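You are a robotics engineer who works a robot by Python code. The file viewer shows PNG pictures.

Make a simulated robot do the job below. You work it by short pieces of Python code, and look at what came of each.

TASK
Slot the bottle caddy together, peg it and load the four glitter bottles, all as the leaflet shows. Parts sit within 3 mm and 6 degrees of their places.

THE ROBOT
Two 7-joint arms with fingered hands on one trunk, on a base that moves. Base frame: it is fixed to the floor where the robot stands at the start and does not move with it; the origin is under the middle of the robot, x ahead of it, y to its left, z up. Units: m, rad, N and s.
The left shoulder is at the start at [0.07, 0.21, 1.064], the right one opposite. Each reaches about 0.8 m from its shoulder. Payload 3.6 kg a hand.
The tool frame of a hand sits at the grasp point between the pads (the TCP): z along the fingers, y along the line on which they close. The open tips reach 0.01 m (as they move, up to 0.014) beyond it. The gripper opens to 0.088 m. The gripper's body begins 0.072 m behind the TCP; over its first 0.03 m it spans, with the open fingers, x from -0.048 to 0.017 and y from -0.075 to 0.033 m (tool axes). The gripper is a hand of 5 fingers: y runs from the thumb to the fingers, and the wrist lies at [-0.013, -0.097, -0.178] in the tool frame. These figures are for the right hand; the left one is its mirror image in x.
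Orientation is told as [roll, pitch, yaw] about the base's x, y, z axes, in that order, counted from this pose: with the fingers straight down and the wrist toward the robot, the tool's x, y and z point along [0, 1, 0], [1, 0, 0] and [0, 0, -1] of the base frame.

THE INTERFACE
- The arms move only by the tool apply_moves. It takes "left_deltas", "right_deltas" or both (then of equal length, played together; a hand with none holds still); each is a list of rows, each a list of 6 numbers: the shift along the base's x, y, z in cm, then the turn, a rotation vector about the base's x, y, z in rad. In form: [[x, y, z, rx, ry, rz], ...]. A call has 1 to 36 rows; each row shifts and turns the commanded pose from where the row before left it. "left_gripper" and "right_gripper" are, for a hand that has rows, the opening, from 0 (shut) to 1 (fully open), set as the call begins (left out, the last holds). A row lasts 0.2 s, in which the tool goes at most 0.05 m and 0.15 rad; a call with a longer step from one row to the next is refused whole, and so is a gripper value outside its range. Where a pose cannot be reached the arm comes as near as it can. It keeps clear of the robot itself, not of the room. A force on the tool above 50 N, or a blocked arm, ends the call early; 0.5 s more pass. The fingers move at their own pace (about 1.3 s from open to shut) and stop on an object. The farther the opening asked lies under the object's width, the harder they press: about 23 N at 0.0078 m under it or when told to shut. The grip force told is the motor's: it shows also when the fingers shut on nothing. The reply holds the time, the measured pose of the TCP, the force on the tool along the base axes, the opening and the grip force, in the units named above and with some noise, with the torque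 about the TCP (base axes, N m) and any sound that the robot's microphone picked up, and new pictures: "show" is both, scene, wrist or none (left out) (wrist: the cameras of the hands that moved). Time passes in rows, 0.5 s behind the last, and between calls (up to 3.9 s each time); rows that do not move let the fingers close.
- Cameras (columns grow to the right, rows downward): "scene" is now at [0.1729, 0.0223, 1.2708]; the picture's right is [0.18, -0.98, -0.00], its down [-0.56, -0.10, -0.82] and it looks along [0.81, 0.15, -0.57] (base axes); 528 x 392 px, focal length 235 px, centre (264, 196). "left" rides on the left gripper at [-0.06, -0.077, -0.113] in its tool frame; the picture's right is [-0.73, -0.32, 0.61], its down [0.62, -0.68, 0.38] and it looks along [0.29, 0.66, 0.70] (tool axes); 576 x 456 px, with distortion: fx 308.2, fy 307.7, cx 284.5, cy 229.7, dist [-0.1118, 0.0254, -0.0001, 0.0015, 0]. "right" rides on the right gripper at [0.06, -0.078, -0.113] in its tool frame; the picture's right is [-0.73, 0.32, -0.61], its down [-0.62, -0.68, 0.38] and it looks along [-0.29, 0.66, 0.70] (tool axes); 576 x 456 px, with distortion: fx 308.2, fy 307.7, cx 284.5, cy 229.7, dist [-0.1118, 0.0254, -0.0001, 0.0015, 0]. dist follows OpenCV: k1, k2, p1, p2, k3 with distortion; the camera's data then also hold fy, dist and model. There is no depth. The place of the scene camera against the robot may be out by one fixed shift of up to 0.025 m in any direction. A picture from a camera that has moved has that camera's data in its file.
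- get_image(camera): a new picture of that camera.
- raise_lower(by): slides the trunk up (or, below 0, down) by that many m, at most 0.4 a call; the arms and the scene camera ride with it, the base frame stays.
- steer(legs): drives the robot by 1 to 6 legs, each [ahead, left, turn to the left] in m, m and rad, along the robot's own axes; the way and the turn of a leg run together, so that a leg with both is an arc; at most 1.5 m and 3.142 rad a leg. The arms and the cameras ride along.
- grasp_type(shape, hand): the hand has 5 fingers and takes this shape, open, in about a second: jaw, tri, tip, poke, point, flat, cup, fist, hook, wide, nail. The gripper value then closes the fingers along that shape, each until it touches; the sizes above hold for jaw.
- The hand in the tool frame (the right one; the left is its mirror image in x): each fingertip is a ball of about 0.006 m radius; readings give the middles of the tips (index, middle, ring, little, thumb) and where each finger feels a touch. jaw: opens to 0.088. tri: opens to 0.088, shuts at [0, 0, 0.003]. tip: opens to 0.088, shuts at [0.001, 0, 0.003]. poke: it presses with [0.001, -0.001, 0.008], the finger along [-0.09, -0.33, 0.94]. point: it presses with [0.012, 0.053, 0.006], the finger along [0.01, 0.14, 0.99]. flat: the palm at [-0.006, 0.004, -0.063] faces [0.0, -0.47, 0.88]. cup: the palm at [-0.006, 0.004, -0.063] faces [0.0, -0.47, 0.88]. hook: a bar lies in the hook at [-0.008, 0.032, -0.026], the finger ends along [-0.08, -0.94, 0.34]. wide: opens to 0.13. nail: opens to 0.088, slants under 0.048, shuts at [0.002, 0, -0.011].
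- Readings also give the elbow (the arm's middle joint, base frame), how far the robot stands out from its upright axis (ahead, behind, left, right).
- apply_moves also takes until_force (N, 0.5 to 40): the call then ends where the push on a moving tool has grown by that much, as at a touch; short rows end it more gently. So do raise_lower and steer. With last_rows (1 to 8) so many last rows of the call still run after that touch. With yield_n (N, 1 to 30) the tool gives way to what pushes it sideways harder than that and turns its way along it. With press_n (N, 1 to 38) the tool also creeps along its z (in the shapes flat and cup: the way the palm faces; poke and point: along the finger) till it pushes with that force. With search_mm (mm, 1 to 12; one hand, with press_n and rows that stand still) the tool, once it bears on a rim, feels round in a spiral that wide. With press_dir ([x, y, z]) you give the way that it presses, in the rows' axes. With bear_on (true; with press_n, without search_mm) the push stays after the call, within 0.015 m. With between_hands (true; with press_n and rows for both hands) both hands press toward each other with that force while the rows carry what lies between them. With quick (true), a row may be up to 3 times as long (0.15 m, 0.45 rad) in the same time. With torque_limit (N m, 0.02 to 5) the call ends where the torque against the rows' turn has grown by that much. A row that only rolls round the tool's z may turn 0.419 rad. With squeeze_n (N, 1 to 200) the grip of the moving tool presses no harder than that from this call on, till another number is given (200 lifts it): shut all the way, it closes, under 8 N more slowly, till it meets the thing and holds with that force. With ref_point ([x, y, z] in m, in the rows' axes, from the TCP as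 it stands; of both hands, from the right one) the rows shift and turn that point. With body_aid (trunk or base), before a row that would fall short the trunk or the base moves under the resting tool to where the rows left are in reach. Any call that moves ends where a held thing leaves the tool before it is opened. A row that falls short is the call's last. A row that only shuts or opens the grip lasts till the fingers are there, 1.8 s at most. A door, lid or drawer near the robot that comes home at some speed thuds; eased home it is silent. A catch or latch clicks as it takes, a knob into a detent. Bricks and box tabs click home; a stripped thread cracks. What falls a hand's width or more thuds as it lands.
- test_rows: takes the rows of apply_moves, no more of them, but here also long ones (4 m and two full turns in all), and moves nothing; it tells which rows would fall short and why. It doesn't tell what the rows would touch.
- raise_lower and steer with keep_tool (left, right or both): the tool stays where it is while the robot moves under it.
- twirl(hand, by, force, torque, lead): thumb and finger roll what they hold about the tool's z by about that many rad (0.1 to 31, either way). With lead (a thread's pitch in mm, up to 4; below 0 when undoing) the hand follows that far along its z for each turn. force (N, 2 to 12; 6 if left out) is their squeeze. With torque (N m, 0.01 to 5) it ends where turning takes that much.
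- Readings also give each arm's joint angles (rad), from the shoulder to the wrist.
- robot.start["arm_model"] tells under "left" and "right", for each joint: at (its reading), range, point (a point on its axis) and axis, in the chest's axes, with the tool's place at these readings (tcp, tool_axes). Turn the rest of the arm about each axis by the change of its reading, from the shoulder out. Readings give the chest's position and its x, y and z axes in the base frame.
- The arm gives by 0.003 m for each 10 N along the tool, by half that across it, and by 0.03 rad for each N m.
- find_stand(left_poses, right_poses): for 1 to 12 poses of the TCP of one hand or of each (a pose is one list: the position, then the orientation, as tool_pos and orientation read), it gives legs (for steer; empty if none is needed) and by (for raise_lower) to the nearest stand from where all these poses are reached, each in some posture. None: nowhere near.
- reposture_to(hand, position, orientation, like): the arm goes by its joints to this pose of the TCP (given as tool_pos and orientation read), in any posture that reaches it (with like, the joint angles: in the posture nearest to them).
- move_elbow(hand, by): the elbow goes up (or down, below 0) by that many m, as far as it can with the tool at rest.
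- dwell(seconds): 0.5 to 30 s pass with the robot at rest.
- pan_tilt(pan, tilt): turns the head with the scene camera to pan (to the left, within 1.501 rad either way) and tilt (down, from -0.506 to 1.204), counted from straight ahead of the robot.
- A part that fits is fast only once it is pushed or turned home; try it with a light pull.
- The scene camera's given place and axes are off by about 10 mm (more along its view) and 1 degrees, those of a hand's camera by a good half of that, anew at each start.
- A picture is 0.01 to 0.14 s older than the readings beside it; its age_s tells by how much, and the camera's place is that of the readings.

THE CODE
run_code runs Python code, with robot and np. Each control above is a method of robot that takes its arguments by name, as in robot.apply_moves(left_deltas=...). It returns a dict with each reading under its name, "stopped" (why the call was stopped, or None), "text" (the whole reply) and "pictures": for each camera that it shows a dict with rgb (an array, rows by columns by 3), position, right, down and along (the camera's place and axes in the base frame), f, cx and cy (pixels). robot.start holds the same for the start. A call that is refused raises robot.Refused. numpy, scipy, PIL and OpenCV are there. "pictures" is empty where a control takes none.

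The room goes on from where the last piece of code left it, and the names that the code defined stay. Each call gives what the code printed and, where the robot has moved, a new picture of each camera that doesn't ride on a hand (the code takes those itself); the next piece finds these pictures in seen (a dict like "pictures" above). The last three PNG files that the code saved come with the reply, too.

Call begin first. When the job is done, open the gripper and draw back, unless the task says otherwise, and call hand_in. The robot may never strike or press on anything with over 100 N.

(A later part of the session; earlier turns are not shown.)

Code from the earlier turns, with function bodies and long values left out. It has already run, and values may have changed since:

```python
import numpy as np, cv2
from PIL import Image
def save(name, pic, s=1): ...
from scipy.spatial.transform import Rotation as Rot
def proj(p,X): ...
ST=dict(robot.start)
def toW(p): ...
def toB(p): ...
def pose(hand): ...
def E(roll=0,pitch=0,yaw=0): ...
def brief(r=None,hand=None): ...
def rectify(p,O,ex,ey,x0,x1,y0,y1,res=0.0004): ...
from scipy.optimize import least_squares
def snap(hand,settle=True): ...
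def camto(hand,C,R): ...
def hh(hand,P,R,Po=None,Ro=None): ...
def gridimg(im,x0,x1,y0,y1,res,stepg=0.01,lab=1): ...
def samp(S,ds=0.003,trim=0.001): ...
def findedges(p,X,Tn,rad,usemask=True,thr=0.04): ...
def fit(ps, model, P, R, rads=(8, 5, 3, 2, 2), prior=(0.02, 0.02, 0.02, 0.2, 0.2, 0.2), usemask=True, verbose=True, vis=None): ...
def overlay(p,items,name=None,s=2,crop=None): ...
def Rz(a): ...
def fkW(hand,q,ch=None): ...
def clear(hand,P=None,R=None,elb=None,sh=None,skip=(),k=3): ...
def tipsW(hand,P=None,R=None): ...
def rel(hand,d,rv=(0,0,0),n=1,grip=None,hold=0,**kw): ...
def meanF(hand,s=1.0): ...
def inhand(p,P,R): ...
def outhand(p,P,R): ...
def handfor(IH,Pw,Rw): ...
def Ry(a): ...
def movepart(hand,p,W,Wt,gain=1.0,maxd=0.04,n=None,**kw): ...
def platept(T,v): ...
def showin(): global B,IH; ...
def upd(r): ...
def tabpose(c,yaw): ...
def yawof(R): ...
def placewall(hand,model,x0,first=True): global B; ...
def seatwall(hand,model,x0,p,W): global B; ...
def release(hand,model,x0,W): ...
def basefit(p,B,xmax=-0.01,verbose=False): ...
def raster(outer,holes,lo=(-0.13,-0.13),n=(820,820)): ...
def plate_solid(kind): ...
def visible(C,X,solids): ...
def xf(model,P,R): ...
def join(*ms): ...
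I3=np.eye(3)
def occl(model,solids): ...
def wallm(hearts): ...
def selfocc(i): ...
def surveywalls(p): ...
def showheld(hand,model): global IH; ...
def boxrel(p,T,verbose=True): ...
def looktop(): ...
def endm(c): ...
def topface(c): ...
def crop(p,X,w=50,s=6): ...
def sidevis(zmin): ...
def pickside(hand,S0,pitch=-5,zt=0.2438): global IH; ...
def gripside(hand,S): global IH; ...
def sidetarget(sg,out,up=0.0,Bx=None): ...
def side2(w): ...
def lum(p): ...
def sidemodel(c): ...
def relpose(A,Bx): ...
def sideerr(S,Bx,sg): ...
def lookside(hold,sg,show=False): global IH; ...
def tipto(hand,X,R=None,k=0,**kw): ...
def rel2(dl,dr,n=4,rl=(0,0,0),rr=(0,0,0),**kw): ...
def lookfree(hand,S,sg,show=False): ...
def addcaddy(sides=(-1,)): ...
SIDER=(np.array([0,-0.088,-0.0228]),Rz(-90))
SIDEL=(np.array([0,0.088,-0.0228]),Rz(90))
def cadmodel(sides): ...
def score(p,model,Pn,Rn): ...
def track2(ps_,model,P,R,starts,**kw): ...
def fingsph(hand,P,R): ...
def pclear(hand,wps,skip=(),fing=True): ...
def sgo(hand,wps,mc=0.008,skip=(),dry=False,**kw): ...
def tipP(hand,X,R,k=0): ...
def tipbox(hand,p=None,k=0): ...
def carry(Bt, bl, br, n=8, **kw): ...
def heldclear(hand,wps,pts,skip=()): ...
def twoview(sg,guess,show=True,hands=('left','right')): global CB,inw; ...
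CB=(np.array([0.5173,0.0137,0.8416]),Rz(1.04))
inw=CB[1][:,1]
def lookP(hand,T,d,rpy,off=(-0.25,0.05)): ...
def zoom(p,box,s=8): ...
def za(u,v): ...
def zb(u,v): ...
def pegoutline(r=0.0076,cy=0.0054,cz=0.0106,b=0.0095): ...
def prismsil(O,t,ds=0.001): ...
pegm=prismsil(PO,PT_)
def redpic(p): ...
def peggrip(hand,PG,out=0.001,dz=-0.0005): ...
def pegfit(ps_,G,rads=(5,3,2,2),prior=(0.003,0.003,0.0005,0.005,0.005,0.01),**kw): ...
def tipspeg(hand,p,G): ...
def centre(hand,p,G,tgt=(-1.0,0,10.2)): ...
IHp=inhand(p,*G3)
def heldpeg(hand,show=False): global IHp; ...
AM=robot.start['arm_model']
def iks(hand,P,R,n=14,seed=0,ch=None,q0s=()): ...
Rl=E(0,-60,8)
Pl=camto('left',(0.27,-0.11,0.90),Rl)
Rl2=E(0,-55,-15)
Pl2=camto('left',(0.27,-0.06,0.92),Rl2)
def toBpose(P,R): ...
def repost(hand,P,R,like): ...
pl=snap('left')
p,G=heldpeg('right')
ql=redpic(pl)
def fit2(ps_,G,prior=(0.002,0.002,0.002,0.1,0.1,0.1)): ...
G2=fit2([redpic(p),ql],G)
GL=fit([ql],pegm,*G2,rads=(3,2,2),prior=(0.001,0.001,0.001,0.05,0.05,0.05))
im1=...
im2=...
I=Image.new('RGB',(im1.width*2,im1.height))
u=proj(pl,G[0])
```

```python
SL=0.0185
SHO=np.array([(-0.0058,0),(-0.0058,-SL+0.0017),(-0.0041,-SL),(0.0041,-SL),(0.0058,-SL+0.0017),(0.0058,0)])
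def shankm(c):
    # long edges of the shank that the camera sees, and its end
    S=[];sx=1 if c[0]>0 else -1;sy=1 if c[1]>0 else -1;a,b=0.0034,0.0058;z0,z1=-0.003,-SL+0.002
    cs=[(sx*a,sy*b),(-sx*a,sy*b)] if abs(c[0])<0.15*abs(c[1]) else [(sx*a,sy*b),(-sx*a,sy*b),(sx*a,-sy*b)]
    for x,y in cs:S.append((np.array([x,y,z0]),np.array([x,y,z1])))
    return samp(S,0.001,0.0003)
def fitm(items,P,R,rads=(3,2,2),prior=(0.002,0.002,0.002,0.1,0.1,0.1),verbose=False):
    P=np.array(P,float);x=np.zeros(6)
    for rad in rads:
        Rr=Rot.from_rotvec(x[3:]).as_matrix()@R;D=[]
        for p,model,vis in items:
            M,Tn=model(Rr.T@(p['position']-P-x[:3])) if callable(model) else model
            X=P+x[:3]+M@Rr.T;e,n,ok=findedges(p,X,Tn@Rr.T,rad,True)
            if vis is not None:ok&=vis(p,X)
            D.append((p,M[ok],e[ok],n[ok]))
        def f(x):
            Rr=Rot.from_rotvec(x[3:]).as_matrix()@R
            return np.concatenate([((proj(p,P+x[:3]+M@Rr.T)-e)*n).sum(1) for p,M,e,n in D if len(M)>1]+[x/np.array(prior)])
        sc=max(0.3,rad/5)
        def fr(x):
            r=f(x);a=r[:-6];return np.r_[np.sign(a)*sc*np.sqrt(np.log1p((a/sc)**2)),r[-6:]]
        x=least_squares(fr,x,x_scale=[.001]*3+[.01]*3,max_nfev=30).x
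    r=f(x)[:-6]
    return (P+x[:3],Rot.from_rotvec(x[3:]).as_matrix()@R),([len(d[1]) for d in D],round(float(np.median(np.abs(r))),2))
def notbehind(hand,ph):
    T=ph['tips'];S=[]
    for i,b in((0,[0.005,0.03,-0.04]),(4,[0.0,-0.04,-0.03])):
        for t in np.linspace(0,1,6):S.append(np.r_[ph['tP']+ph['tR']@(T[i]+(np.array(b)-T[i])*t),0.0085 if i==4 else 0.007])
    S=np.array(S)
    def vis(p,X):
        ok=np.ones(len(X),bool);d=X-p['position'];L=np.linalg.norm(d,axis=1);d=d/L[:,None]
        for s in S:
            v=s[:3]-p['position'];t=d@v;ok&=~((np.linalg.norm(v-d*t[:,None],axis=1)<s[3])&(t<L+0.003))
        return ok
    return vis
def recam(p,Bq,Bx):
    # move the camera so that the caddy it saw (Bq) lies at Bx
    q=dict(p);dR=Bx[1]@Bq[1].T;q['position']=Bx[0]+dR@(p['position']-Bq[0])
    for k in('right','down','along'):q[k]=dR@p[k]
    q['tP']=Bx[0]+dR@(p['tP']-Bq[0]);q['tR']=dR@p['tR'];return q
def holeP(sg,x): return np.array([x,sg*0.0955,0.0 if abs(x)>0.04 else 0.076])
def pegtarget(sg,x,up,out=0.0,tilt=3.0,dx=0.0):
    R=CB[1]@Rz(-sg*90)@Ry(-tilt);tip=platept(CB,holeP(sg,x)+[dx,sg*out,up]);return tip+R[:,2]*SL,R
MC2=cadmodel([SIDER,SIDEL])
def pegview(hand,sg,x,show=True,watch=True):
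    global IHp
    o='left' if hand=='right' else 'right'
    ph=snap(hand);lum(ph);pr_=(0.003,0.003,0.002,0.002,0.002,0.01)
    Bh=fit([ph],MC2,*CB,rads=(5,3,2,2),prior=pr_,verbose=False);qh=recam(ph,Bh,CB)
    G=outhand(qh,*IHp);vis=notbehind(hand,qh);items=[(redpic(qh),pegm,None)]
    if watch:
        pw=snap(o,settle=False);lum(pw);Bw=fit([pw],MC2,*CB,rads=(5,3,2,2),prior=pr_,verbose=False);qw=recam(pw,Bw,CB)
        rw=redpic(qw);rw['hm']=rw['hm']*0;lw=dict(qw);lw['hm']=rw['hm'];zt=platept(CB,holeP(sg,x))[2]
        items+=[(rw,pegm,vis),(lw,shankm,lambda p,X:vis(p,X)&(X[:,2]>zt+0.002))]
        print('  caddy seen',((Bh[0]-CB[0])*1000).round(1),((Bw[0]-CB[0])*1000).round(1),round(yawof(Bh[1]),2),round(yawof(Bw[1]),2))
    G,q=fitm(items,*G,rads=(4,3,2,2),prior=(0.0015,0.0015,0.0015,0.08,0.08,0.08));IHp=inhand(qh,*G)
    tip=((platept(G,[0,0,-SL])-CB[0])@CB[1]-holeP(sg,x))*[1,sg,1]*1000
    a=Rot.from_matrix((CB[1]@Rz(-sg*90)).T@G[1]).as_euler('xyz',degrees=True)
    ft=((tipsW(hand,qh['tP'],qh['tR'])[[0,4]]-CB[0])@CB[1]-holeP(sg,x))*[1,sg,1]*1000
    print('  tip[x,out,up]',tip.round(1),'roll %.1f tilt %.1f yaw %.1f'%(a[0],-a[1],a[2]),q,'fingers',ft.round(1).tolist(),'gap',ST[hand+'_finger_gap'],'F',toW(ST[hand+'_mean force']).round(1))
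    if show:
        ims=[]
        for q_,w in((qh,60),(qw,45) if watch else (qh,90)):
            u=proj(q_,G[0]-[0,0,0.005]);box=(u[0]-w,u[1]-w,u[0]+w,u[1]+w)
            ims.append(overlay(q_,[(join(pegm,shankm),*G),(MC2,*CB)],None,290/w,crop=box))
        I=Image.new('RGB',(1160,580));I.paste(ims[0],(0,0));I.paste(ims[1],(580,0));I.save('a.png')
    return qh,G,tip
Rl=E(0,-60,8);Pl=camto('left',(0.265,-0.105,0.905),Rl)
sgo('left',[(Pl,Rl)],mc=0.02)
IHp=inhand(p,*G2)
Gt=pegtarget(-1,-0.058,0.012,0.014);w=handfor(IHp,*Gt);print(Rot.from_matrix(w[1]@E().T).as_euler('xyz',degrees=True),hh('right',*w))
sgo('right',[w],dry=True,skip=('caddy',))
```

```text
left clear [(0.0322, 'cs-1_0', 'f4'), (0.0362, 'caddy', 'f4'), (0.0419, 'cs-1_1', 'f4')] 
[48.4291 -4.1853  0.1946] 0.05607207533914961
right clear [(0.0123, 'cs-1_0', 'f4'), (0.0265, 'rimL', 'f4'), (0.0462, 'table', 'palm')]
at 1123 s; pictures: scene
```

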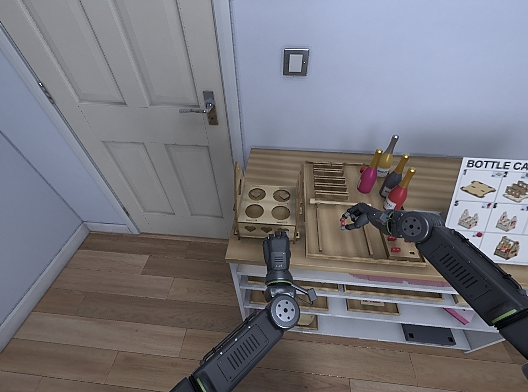

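```python
def recaddy(hands=('left','right'),wide=0.003):
    global CB,inw
    ps_=[snap(h_,settle=(i==0)) for i,h_ in enumerate(hands)]
    st=[(np.array(d)*wide,I3) for d in((0,0,0),(1,0,0),(-1,0,0),(0,1,0),(0,-1,0))]
    B=track2(ps_,MC2,*CB,st,rads=(6,3,2,2),prior=(0.01,0.01,0.001,0.001,0.001,0.03))
    CB=(B[0],Rz(yawof(B[1])));inw=CB[1][:,1];addcaddy(sides=(-1,1));return ps_
ps_=recaddy()
Gt=pegtarget(-1,-0.058,0.012,0.014);w=handfor(IHp,*Gt)
sgo('right',[(w[0]+[0,-0.03,0.01],w[1]),w],skip=('caddy',),step=0.015)
qh,G,tip=pegview('right',-1,-0.058);print(clear('right'))
```

```text
track2 [516.6  13.5 842.1] rpy [ 0.11 -0.05  0.87] [[293.0, 964.0], [243.0, 599.0]]
right clear [(0.0123, 'cs-1_0', 'f4'), (0.027, 'rimL', 'f4'), (0.0467, 'table', 'palm')] 
  caddy seen [-0.4  1.4 -0. ] [0.  0.1 0. ] 1.2 0.96
  tip[x,out,up] [ 0.6 14.  12.9] roll -0.8 tilt 2.2 yaw -0.5 ([49, 36, 12], 0.16) fingers [[13.6, 16.3, 32.6], [-12.8, 15.5, 32.3]] gap 0.0151 F [ 0.3 -0.3  0. ]
[(0.021, 'caddy', 'palm'), (0.035, 'cs-1_0', 'palm'), (0.035, 'rimL', 'palm')]
at 1127 s; pictures: scene, a.png
```

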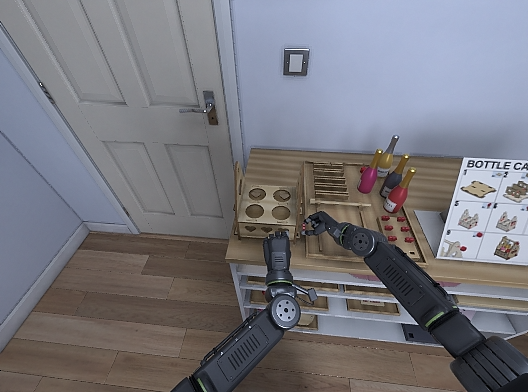

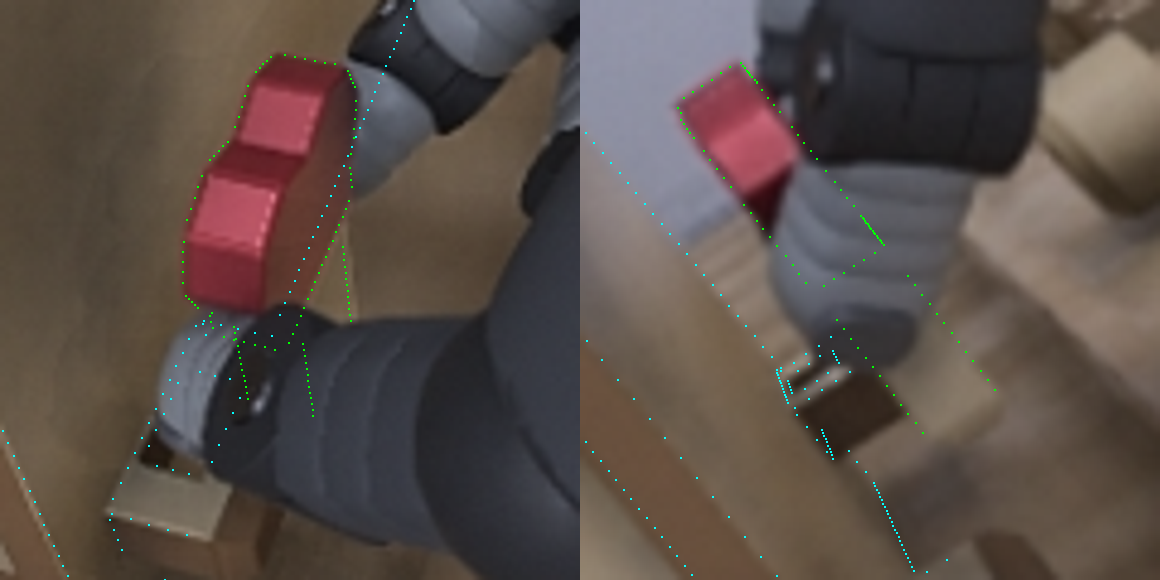

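```python
r=movepart('right',qh,G,pegtarget(-1,-0.058,0.005,0.004,5),until_force=2)
qh,G,tip=pegview('right',-1,-0.058,show=False)
r=movepart('right',qh,G,pegtarget(-1,-0.058,0.002,0.0005,5),until_force=1.5,n=3)
qh,G,tip=pegview('right',-1,-0.058)
```

```text
caddy seen [-0.7  0.6 -0.1] [-0.  -0.1 -0.1] 1.13 0.87
  tip[x,out,up] [0.3 4.3 5.4] roll -0.0 tilt 4.9 yaw -0.1 ([50, 32, 14], 0.17) fingers [[13.5, 7.6, 25.0], [-13.0, 7.0, 25.1]] gap 0.0151 F [-0.   0.4  0.2]
  caddy seen [-0.4  1.1 -0.1] [ 0.4  0.5 -0.2] 1.07 0.97
  tip[x,out,up] [0.2 2.  2.7] roll 0.1 tilt 4.6 yaw -0.0 ([49, 31, 13], 0.19) fingers [[13.3, 5.1, 22.4], [-13.1, 4.6, 22.6]] gap 0.0151 F [-0.1  0.1  0.4]
at 1130 s; pictures: scene, a.png
```

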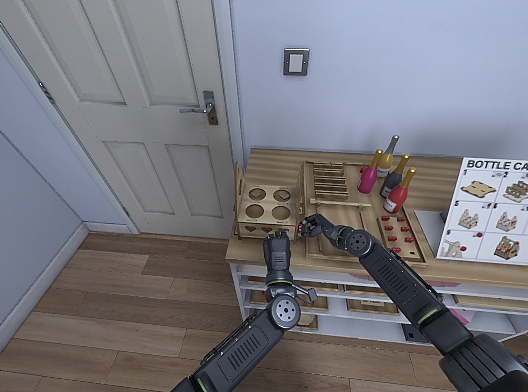

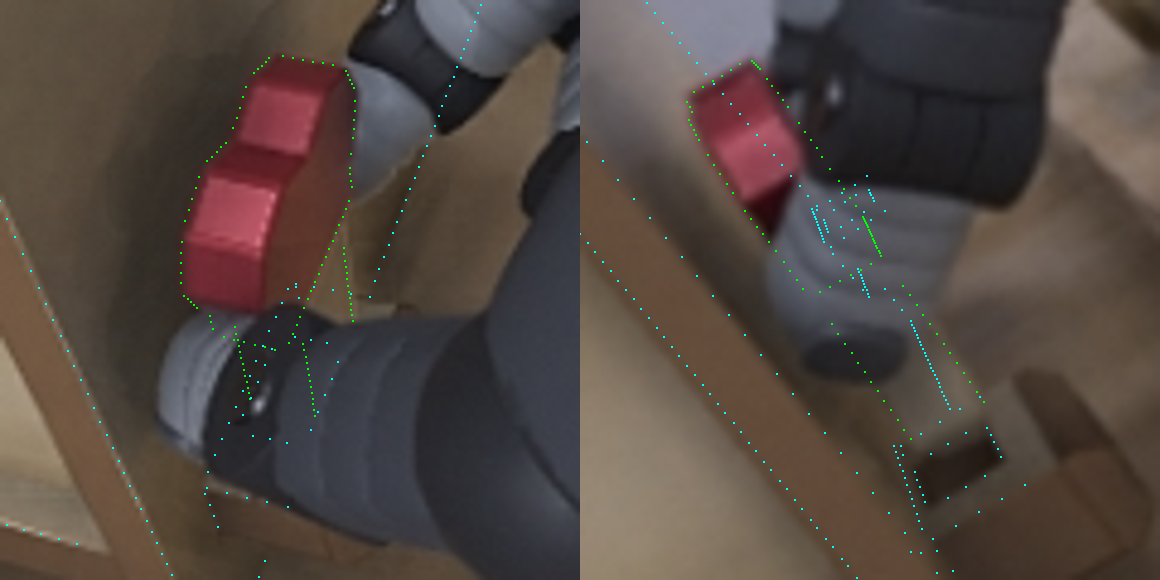

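```python
r=movepart('right',qh,G,pegtarget(-1,-0.058,0.0005,0.0002,4.6),until_force=1.5,n=3)
qh,G,tip=pegview('right',-1,-0.058,show=False)
r=movepart('right',qh,G,pegtarget(-1,-0.058,-0.005,-0.0001,4),until_force=1.5,n=5)
qh,G,tip=pegview('right',-1,-0.058)
```

```text
stop: stopped in row 3 (right hand): the force on the tool changed by as much as was asked; the commanded pose now lies on the row's line, as far along as the tool got
  caddy seen [ 0.   1.2 -0.6] [ 0.6  0.7 -0.3] 1.06 0.97
  tip[x,out,up] [-0.8  1.6  1.7] roll 1.2 tilt 4.7 yaw -0.1 ([49, 29, 15], 0.25) fingers [[13.4, 4.3, 22.7], [-13.2, 3.6, 22.3]] gap 0.0138 F [ 0.3 -0.7 -0.4]
  stop: stopped in row 4 (right hand): the force on the tool changed by as much as was asked; the commanded pose now lies on the row's line, as far along as the tool got
  caddy seen [ 0.3  1.4 -0.3] [ 1.2  0.8 -0.5] 1.06 0.92
  tip[x,out,up] [-0.9  1.4  0.2] roll 0.8 tilt 5.3 yaw 0.1 ([49, 30, 11], 0.28) fingers [[13.4, 4.2, 21.2], [-13.2, 3.5, 20.6]] gap 0.0137 F [ 0.1 -0.5 -0.4]
at 1134 s; pictures: scene, a.png
```

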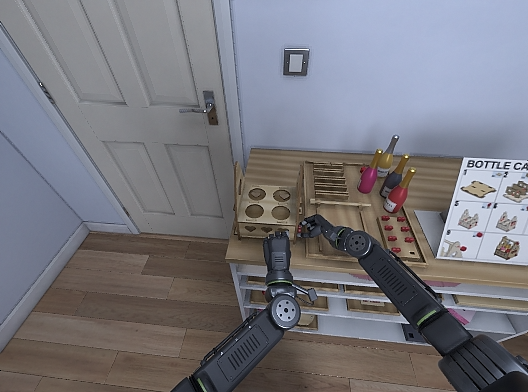

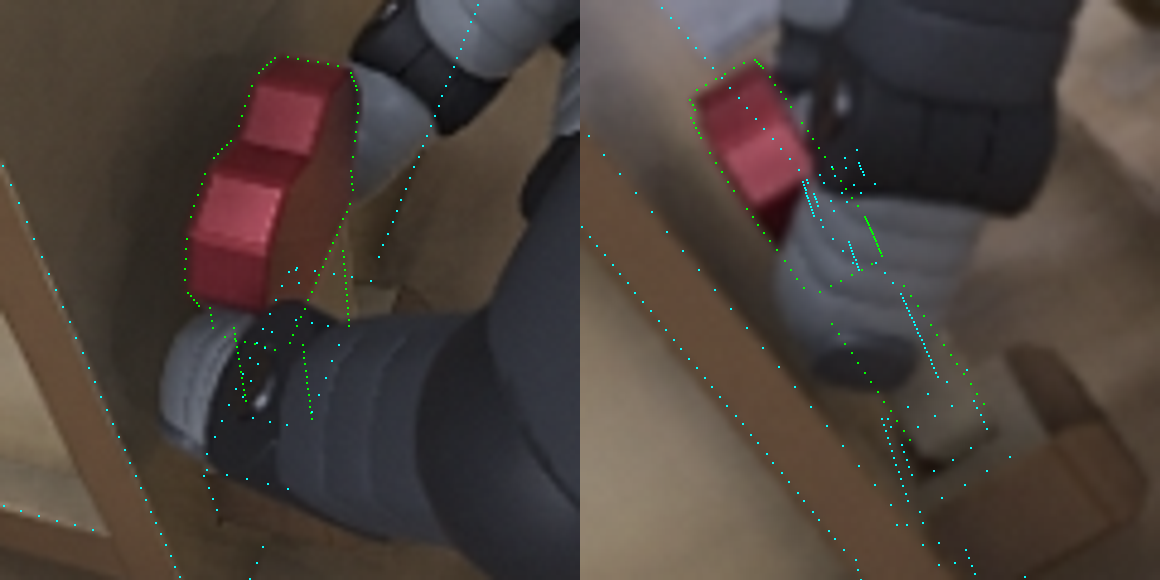

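```python
def rotabout(hand,p,C,rvdeg,d=(0,0,0),n=3,**kw):
    rv=np.radians(rvdeg);dR=Rot.from_rotvec(rv).as_matrix();dP=C+dR@(p['tP']-C)-p['tP']+np.array(d)
    return rel(hand,dP,rv,n=n,**kw)
th=tipsW('right',qh['tP'],qh['tR'])[4]
r=rotabout('right',qh,th,np.array([1.0,0,4.0]),d=(0.0004,0,0.0008),until_force=2)
qh,G,tip=pegview('right',-1,-0.058)
```

```text
caddy seen [-0.7  2.5 -0.3] [ 1.4  1.6 -0.5] 1.02 0.82
  tip[x,out,up] [-0.4  1.   1.9] roll 1.2 tilt 6.6 yaw 4.6 ([48, 35, 13], 0.27) fingers [[14.4, 3.6, 22.8], [-12.2, 4.7, 22.1]] gap 0.0134 F [-0.2 -1.6 -0.3]
at 1136 s; pictures: scene, a.png
```

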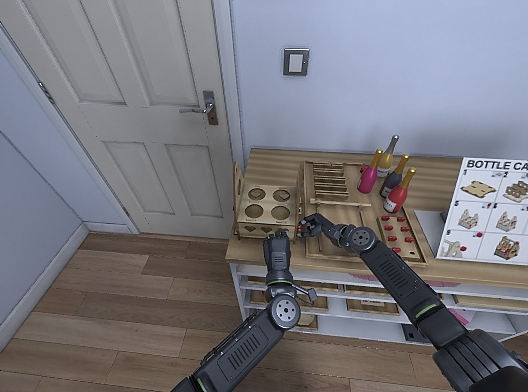

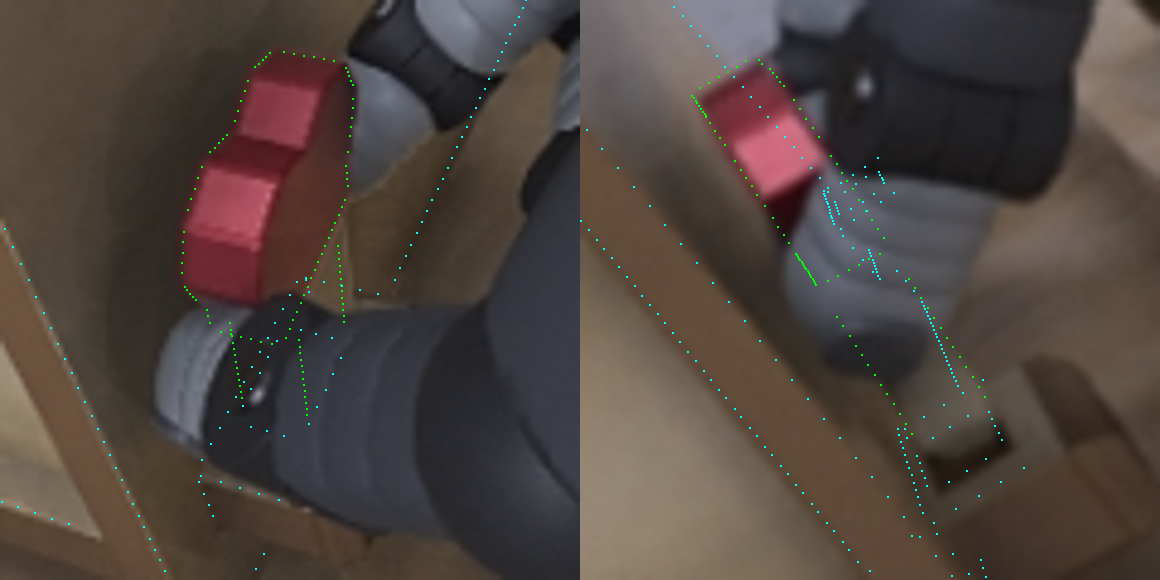

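```python
print(ST['right_touch'],toW(ST['right_wrist_torque']),[k for k in ST if 'mean' in k])
upd(robot.dwell(seconds=1.0));print(ST['right_touch'],toW(ST['right_mean force']),toW(ST['right_wrist_torque']))
pl=snap('left',settle=False);save('b.png',pl,2);save('c.png',qh,2)
r=rel('right',-inw*0.0015,n=2,hold=1)
upd(robot.dwell(seconds=1.0));print(ST['right_touch'],toW(ST['right_mean force']),toW(ST['right_wrist_torque']))
ps_=recaddy(wide=0.001)
qh,G,tip=pegview('right',-1,-0.058)
```

```text
[[0.0007, 0.011, 0.005], None, None, None, [0.0014, -0.01, 0.0025]] [ 0.0106  0.0298 -0.02  ] ['left_mean force', 'right_mean force']
[[0.0012, 0.011, 0.0051], None, None, None, [0.0007, -0.0098, 0.0023]] [ 0.1888 -1.48   -0.53  ] [-0.0175  0.0263 -0.01  ]
[[0.0008, 0.0088, 0.0029], None, None, None, [0.0013, -0.0108, 0.0014]] [0.1965 0.0241 0.39  ] [-0.0202 -0.0096 -0.01  ]
track2 [516.5  15.  842.7] rpy [-0.01 -0.06  0.81] [[152.0, 883.0], [455.0, 953.0]]
  caddy seen [ 0.1  0.9 -0.1] [ 0.4 -0.5 -0.8] 0.89 0.82
  tip[x,out,up] [0.  1.9 1.6] roll 0.1 tilt 5.8 yaw 5.0 ([50, 35, 14], 0.18) fingers [[15.8, 4.1, 22.6], [-12.5, 7.1, 21.6]] gap 0.0158 F [-0.2 -0.1  0.2]
at 1140 s; pictures: scene, b.png, c.png, a.png
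```

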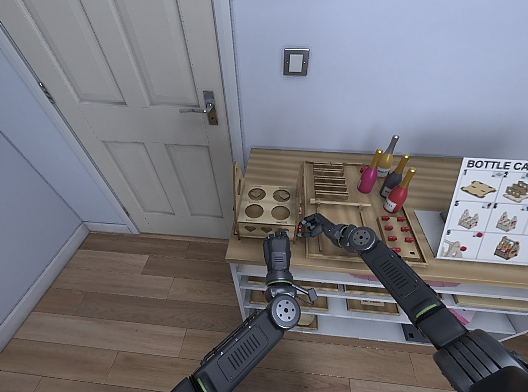

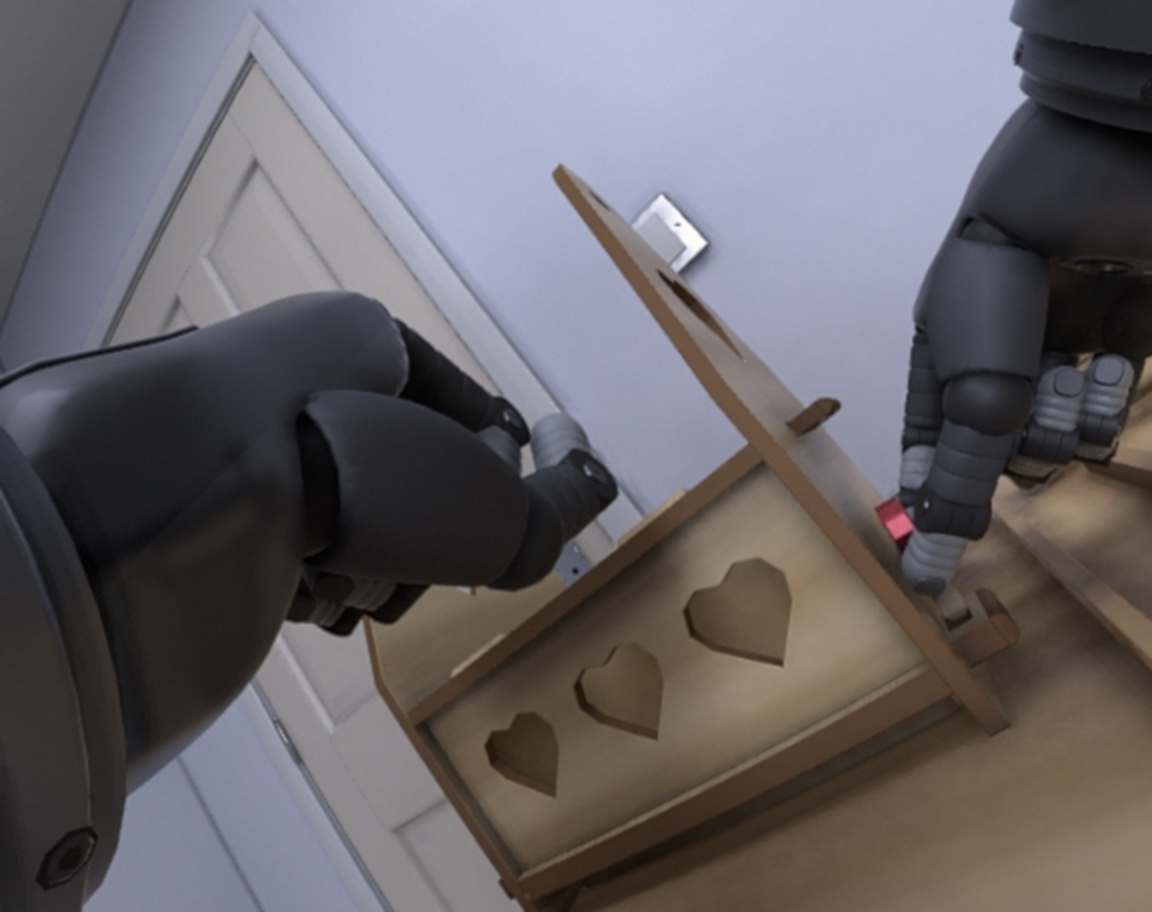

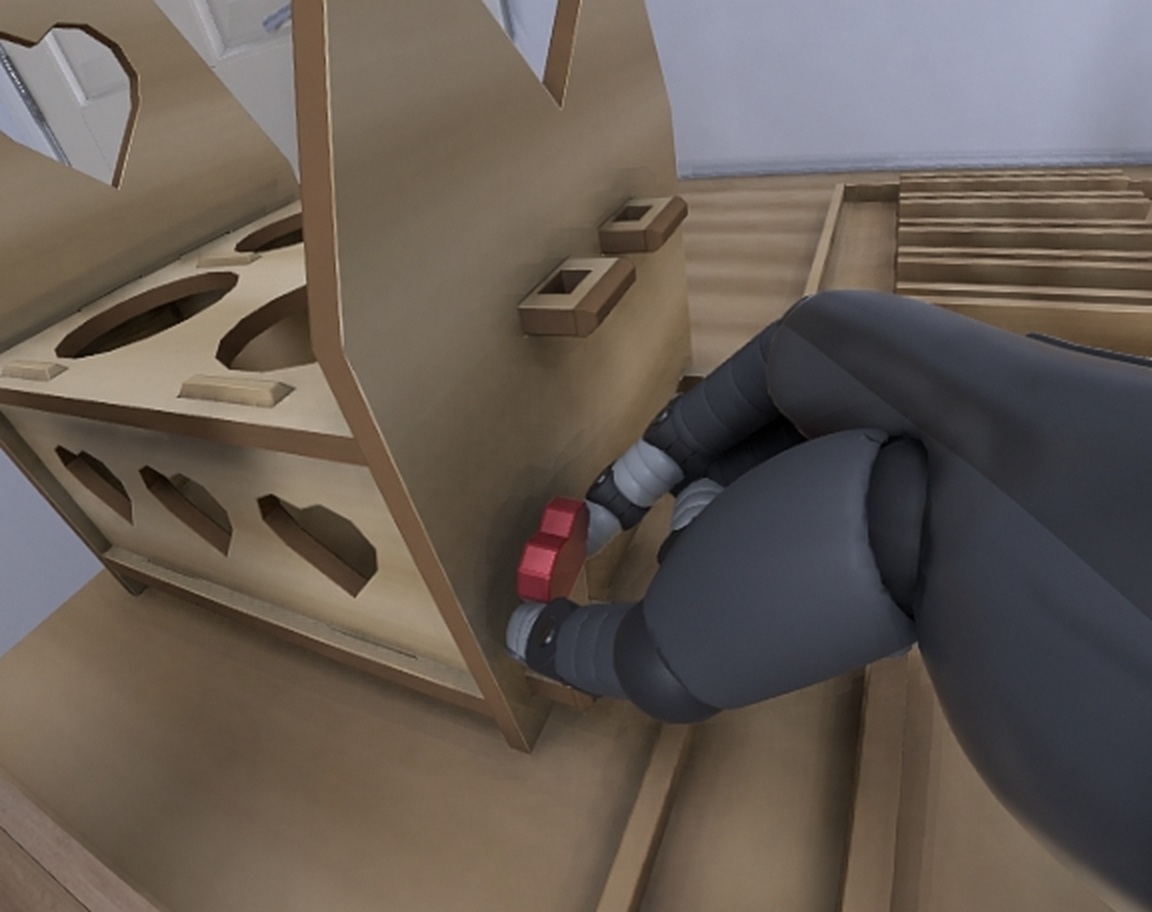

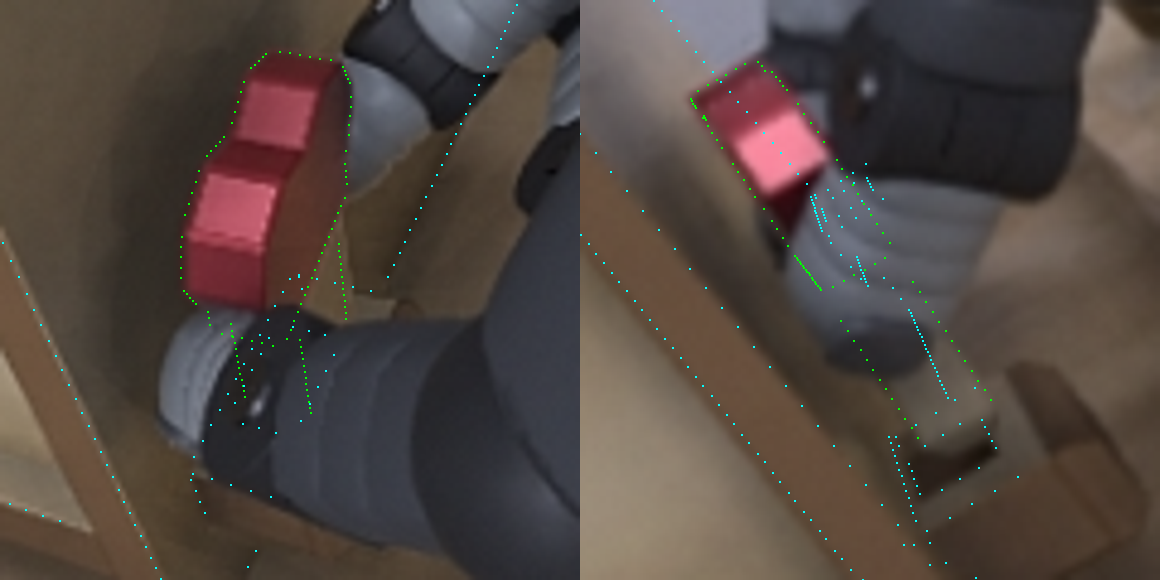

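```python
def pegtarget(sg,x,up,out=0.0,tilt=3.0,dx=0.0,yaw=0.0):
    R=CB[1]@Rz(-sg*90+(-sg)*yaw)@Ry(-tilt);tip=platept(CB,holeP(sg,x)+[dx,sg*out,up]);return tip+R[:,2]*SL,R
r=movepart('right',qh,G,pegtarget(-1,-0.058,0.002,0.001,8,yaw=-2),until_force=2,n=5)
qh,G,tip=pegview('right',-1,-0.058,show=False)
r=movepart('right',qh,G,pegtarget(-1,-0.058,-0.001,0.0002,8,yaw=-2),until_force=1.5,n=3)
qh,G,tip=pegview('right',-1,-0.058)
```

```text
caddy seen [ 0.6  1.8 -0.1] [ 1.4  0.1 -1. ] 1.01 0.82
  tip[x,out,up] [-0.2  1.7  1.8] roll -0.0 tilt 7.5 yaw -1.0 ([51, 31, 12], 0.27) fingers [[15.2, 6.3, 22.6], [-13.2, 5.7, 21.6]] gap 0.0157 F [-0.  -0.5 -0.2]
  stop: stopped in row 3 (right hand): the force on the tool changed by as much as was asked; the commanded pose now lies on the row's line, as far along as the tool got
  caddy seen [-0.5  1.3 -1.4] [ 1.5  0.2 -1. ] 0.88 0.8
  tip[x,out,up] [-0.3  1.9  0.3] roll 0.6 tilt 7.3 yaw -1.1 ([51, 31, 10], 0.26) fingers [[15.3, 6.5, 21.0], [-13.1, 5.6, 20.1]] gap 0.0161 F [-0.2 -0.5 -0.2]
at 1144 s; pictures: scene, a.png
```

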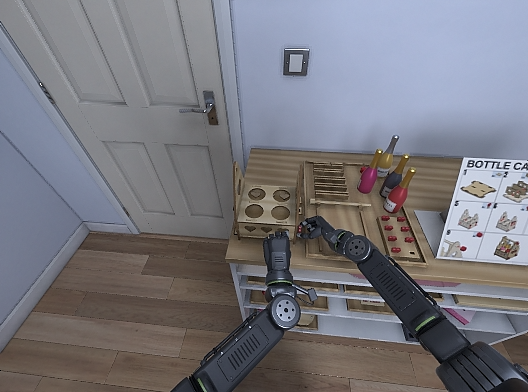

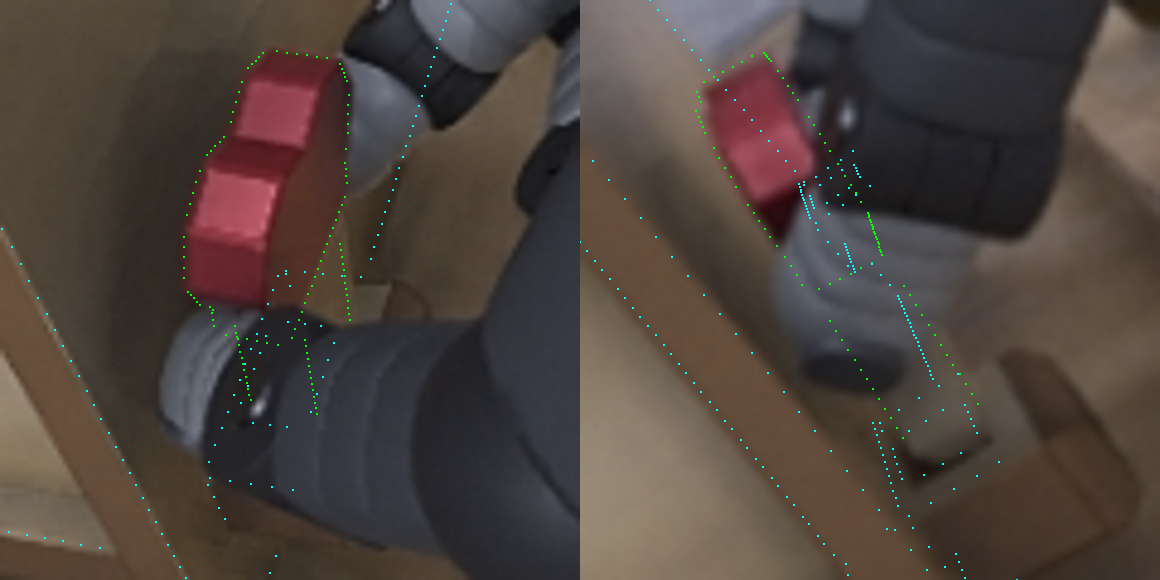

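```python
print(ST['right_touch'],meanF('right',1.5),toW(ST['right_wrist_torque']))
r=rel('right',inw*0.0017+[0.0002,0,0.0003],n=3,hold=2)
qh,G,tip=pegview('right',-1,-0.058);print(ST['right_touch'],meanF('right',1.5))
save('b.png',snap('left',settle=False),2)
```

```text
[[0.0, 0.0087, 0.0032], None, None, None, [0.0013, -0.0112, 0.0036]] [-0.2881 -0.6124 -0.11  ] [-0.0079  0.0062 -0.03  ]
  caddy seen [-0.1  2.4  0.1] [ 1.5  1.  -1.1] 0.49 0.37
  tip[x,out,up] [0.3 1.6 0.6] roll 0.4 tilt 6.9 yaw -1.1 ([49, 34, 9], 0.33) fingers [[14.6, 5.5, 21.4], [-13.8, 5.1, 19.7]] gap 0.0138 F [-0.6 -1.8 -0.4]
[[0.0009, 0.0082, 0.0032], None, None, None, [0.0013, -0.0125, 0.0051]] [-0.2497 -1.5054 -0.6   ]
at 1149 s; pictures: scene, a.png, b.png
```

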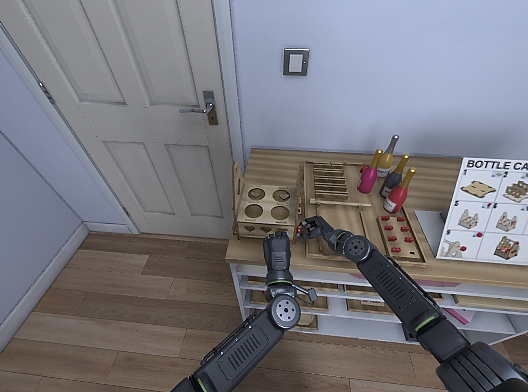

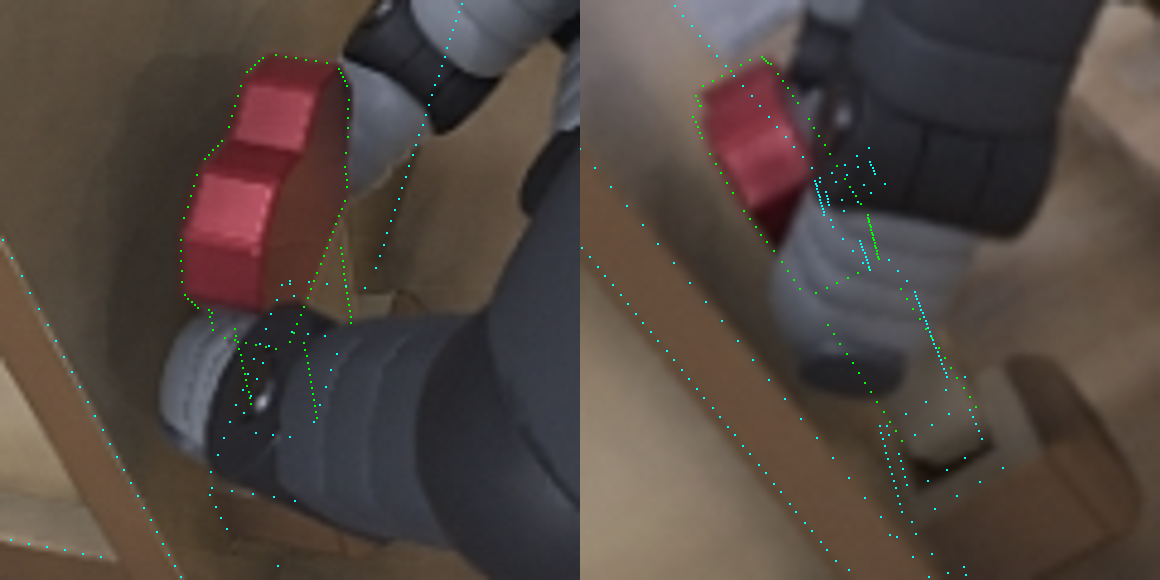

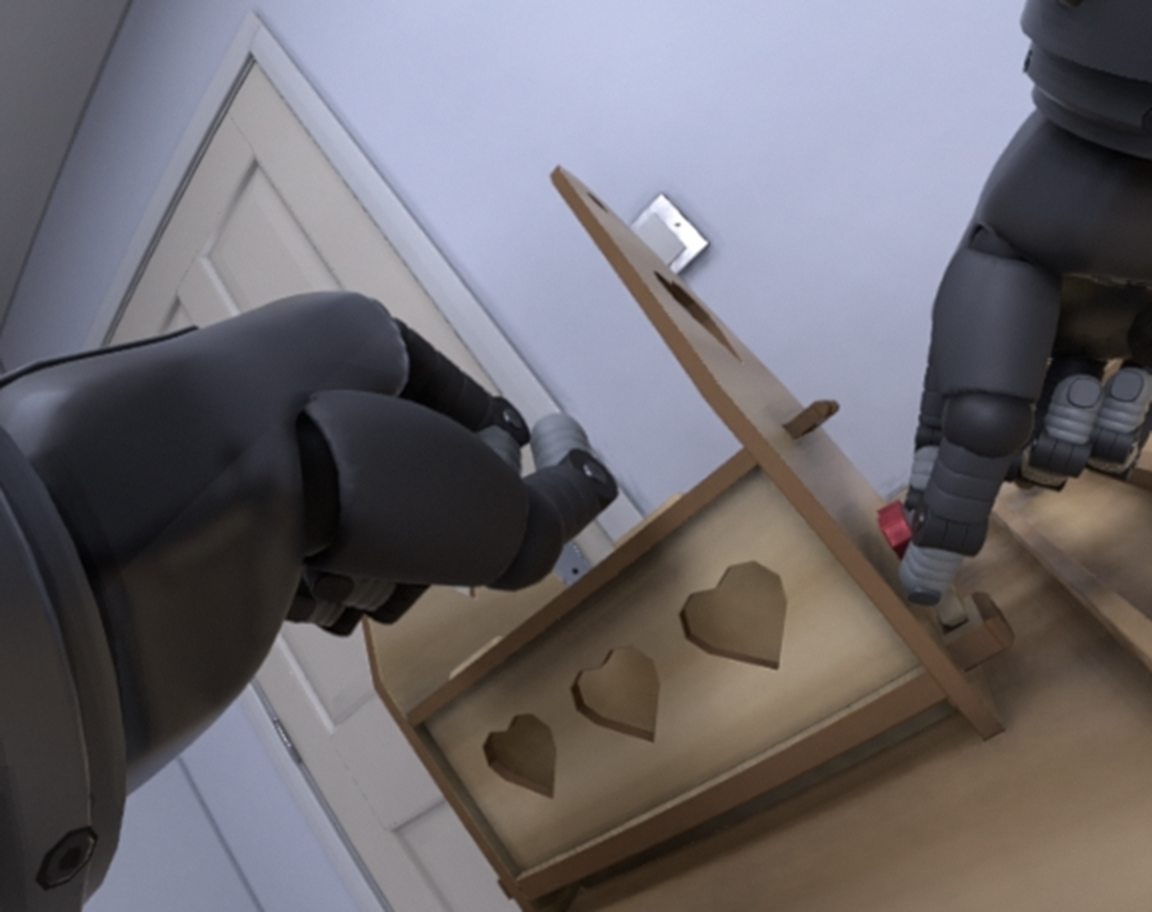

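```python
mid=tipsW('right',qh['tP'],qh['tR'])[[0,4]].mean(0)
r=rotabout('right',qh,mid,np.array([3.0,0,0]),d=-inw*0.0007,n=2,hold=1)
qh,G,tip=pegview('right',-1,-0.058,show=False)
r=rel('right',[0,0,-0.004],n=5,until_force=2.5)
qh,G,tip=pegview('right',-1,-0.058);print(ST['right_touch'],meanF('right',1))
```

```text
caddy seen [ 0.3  2.1 -0.7] [ 1.4  1.3 -1.1] 0.33 0.2
  tip[x,out,up] [0.8 0.6 1.1] roll 0.1 tilt 10.7 yaw -2.0 ([50, 33, 7], 0.32) fingers [[14.9, 6.0, 21.5], [-12.1, 4.1, 19.7]] gap 0.0133 F [-0.3 -1.5 -0.4]
  stop: stopped in row 5 (right hand): the force on the tool changed by as much as was asked; the commanded pose now lies on the row's line, as far along as the tool got
  caddy seen [ 0.3  1.2 -0. ] [ 1.3  1.3 -1. ] 0.37 0.21
  tip[x,out,up] [0.9 0.3 0.8] roll 0.6 tilt 11.3 yaw -2.9 ([50, 34, 7], 0.37) fingers [[14.9, 6.2, 21.0], [-12.0, 4.3, 19.2]] gap 0.0129 F [-0.  -1.5  0.4]
[[0.0011, 0.0089, 0.0032], None, None, None, [0.0035, -0.0144, 0.0063]] [-0.9806 -2.0511  0.56  ]
at 1153 s; pictures: scene, a.png
```

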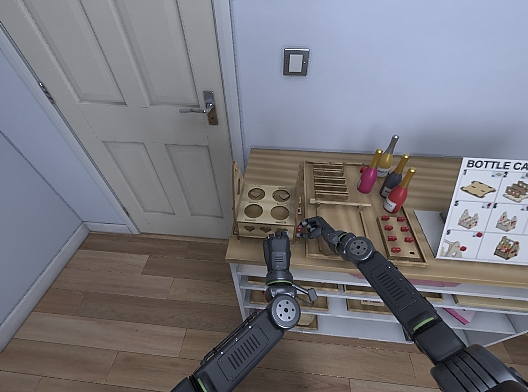

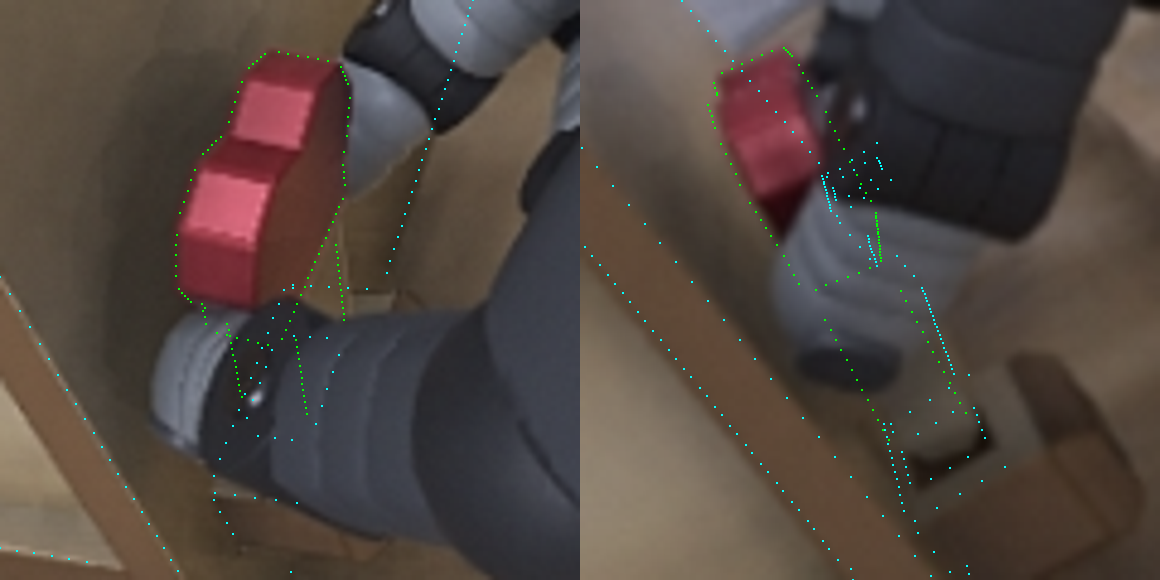

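```python
th=tipsW('right',qh['tP'],qh['tR'])[4]
r=rotabout('right',qh,th,np.array([-1.5,0,2.5]),d=-inw*0.0013+[-0.0005,0,0.0003],n=3,hold=1)
qh,G,tip=pegview('right',-1,-0.058);print(ST['right_touch'],meanF('right',1))
```

```text
caddy seen [-0.8  1.1 -0.7] [ 0.7  1.  -0.8] 0.28 0.16
  tip[x,out,up] [0.2 0.8 0.5] roll 0.8 tilt 8.9 yaw -1.3 ([48, 33, 9], 0.29) fingers [[15.7, 6.3, 20.4], [-12.9, 3.7, 20.1]] gap 0.0131 F [-0.1 -0.2  0.6]
[[0.0, 0.0087, 0.0024], None, None, None, [0.0022, -0.0102, 0.0033]] [-0.0655  0.1273  0.06  ]
at 1156 s; pictures: scene, a.png
```

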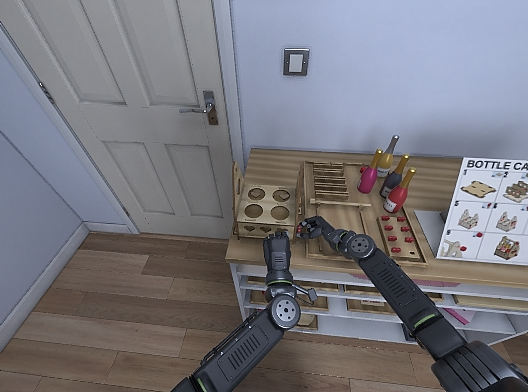

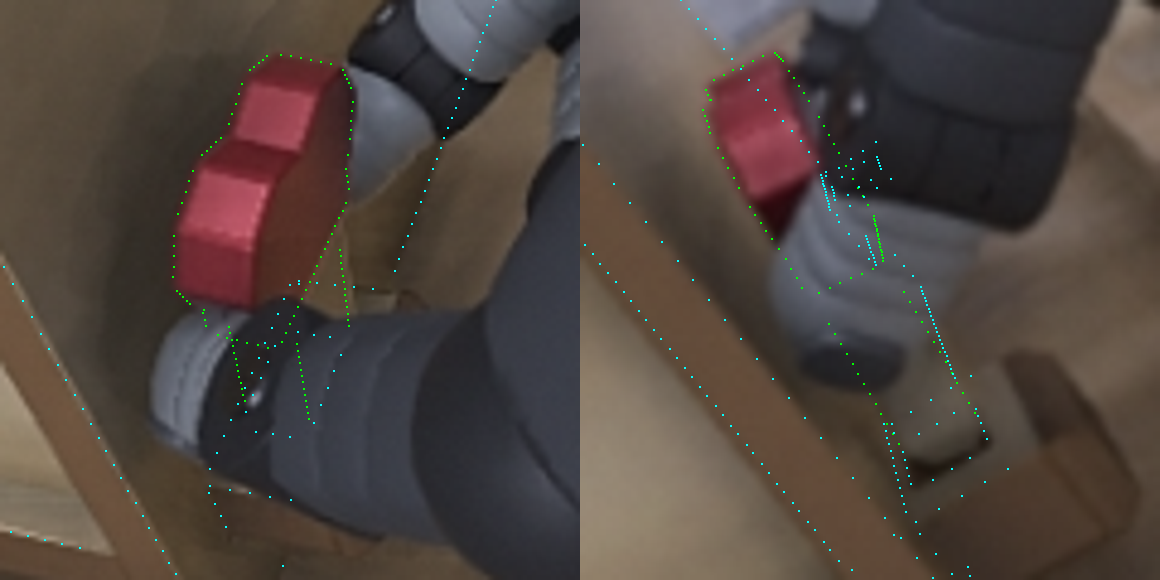

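```python
r=rel('right',[0,0,-0.0025],n=3,hold=1)
qh,G,tip=pegview('right',-1,-0.058,show=False)
if np.linalg.norm(toW(ST['right_mean force']))<1.5:
    r=rel('right',[0,0,-0.002],n=3,hold=1)
qh,G,tip=pegview('right',-1,-0.058);print(ST['right_touch'],meanF('right',1))
```

```text
caddy seen [ 0.6  2.3 -1.2] [ 1.1  1.2 -0.9] 0.17 0.19
  tip[x,out,up] [ 0.5  0.6 -0.8] roll 0.2 tilt 9.0 yaw -1.2 ([52, 35, 8], 0.24) fingers [[14.3, 5.0, 19.8], [-11.6, 4.7, 17.4]] gap 0.0117 F [-0.8 -0.   2.6]
  caddy seen [ 0.6  2.2 -1.2] [ 1.1  1.1 -1. ] 0.35 0.19
  tip[x,out,up] [-0.4  0.6 -0.3] roll 0.6 tilt 9.2 yaw -0.9 ([52, 34, 8], 0.38) fingers [[14.0, 4.9, 19.9], [-11.9, 4.4, 17.5]] gap 0.0117 F [-0.8 -0.3  2.5]
[[0.001, 0.0074, 0.0027], None, None, None, [0.0022, -0.0113, 0.0027]] [-1.0212 -0.1539  2.49  ]
at 1159 s; pictures: scene, a.png
```

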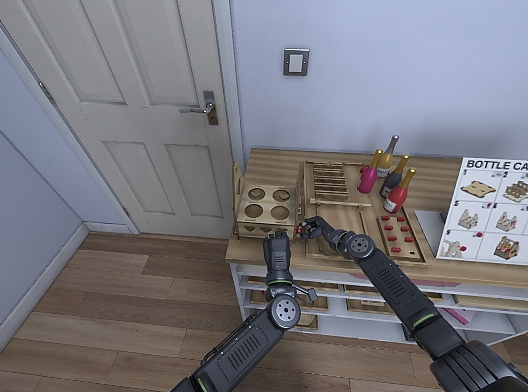

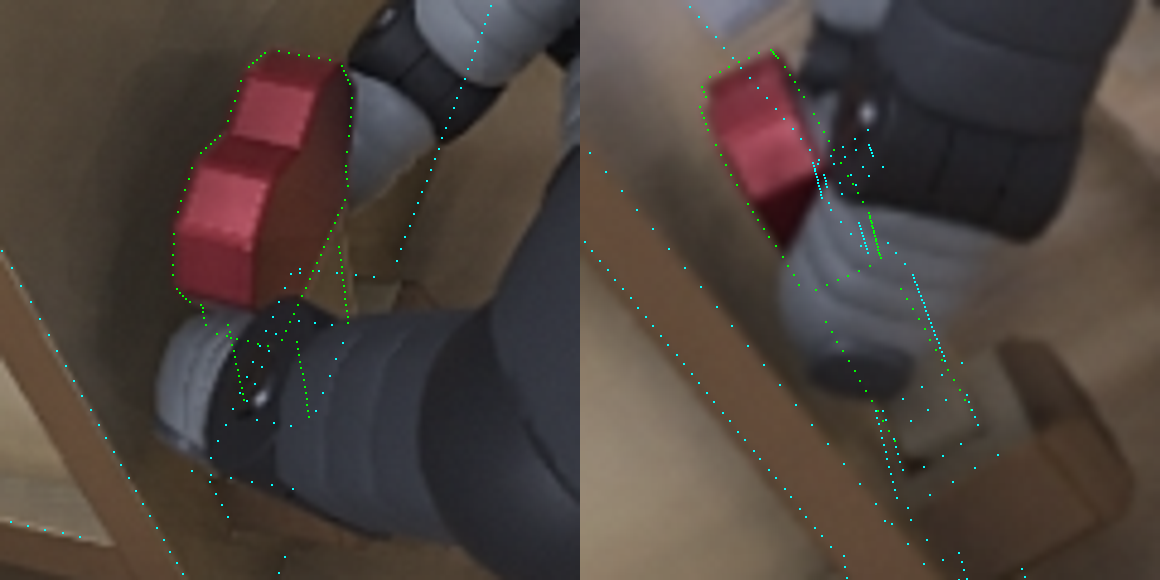

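```python
r=rel('right',[-0.0011,0.0002,0.0],n=2,hold=2)
print(meanF('right',0.8))
qh,G,tip=pegview('right',-1,-0.058);print(ST['right_touch'])
```

```text
[-0.5585  0.081   0.02  ]
  caddy seen [-0.   0.4 -0.1] [ 0.1  0.4 -0.7] 0.27 0.04
  tip[x,out,up] [-1.4 -0.7 -1.5] roll 1.9 tilt 11.4 yaw 0.4 ([49, 34, 5], 0.27) fingers [[13.9, 3.6, 17.8], [-12.7, 3.0, 16.3]] gap 0.0142 F [-0.1  0.4  0.5]
[[0.0008, 0.0096, 0.0032], None, None, None, [0.0008, -0.0097, 0.0032]]
at 1162 s; pictures: scene, a.png
```

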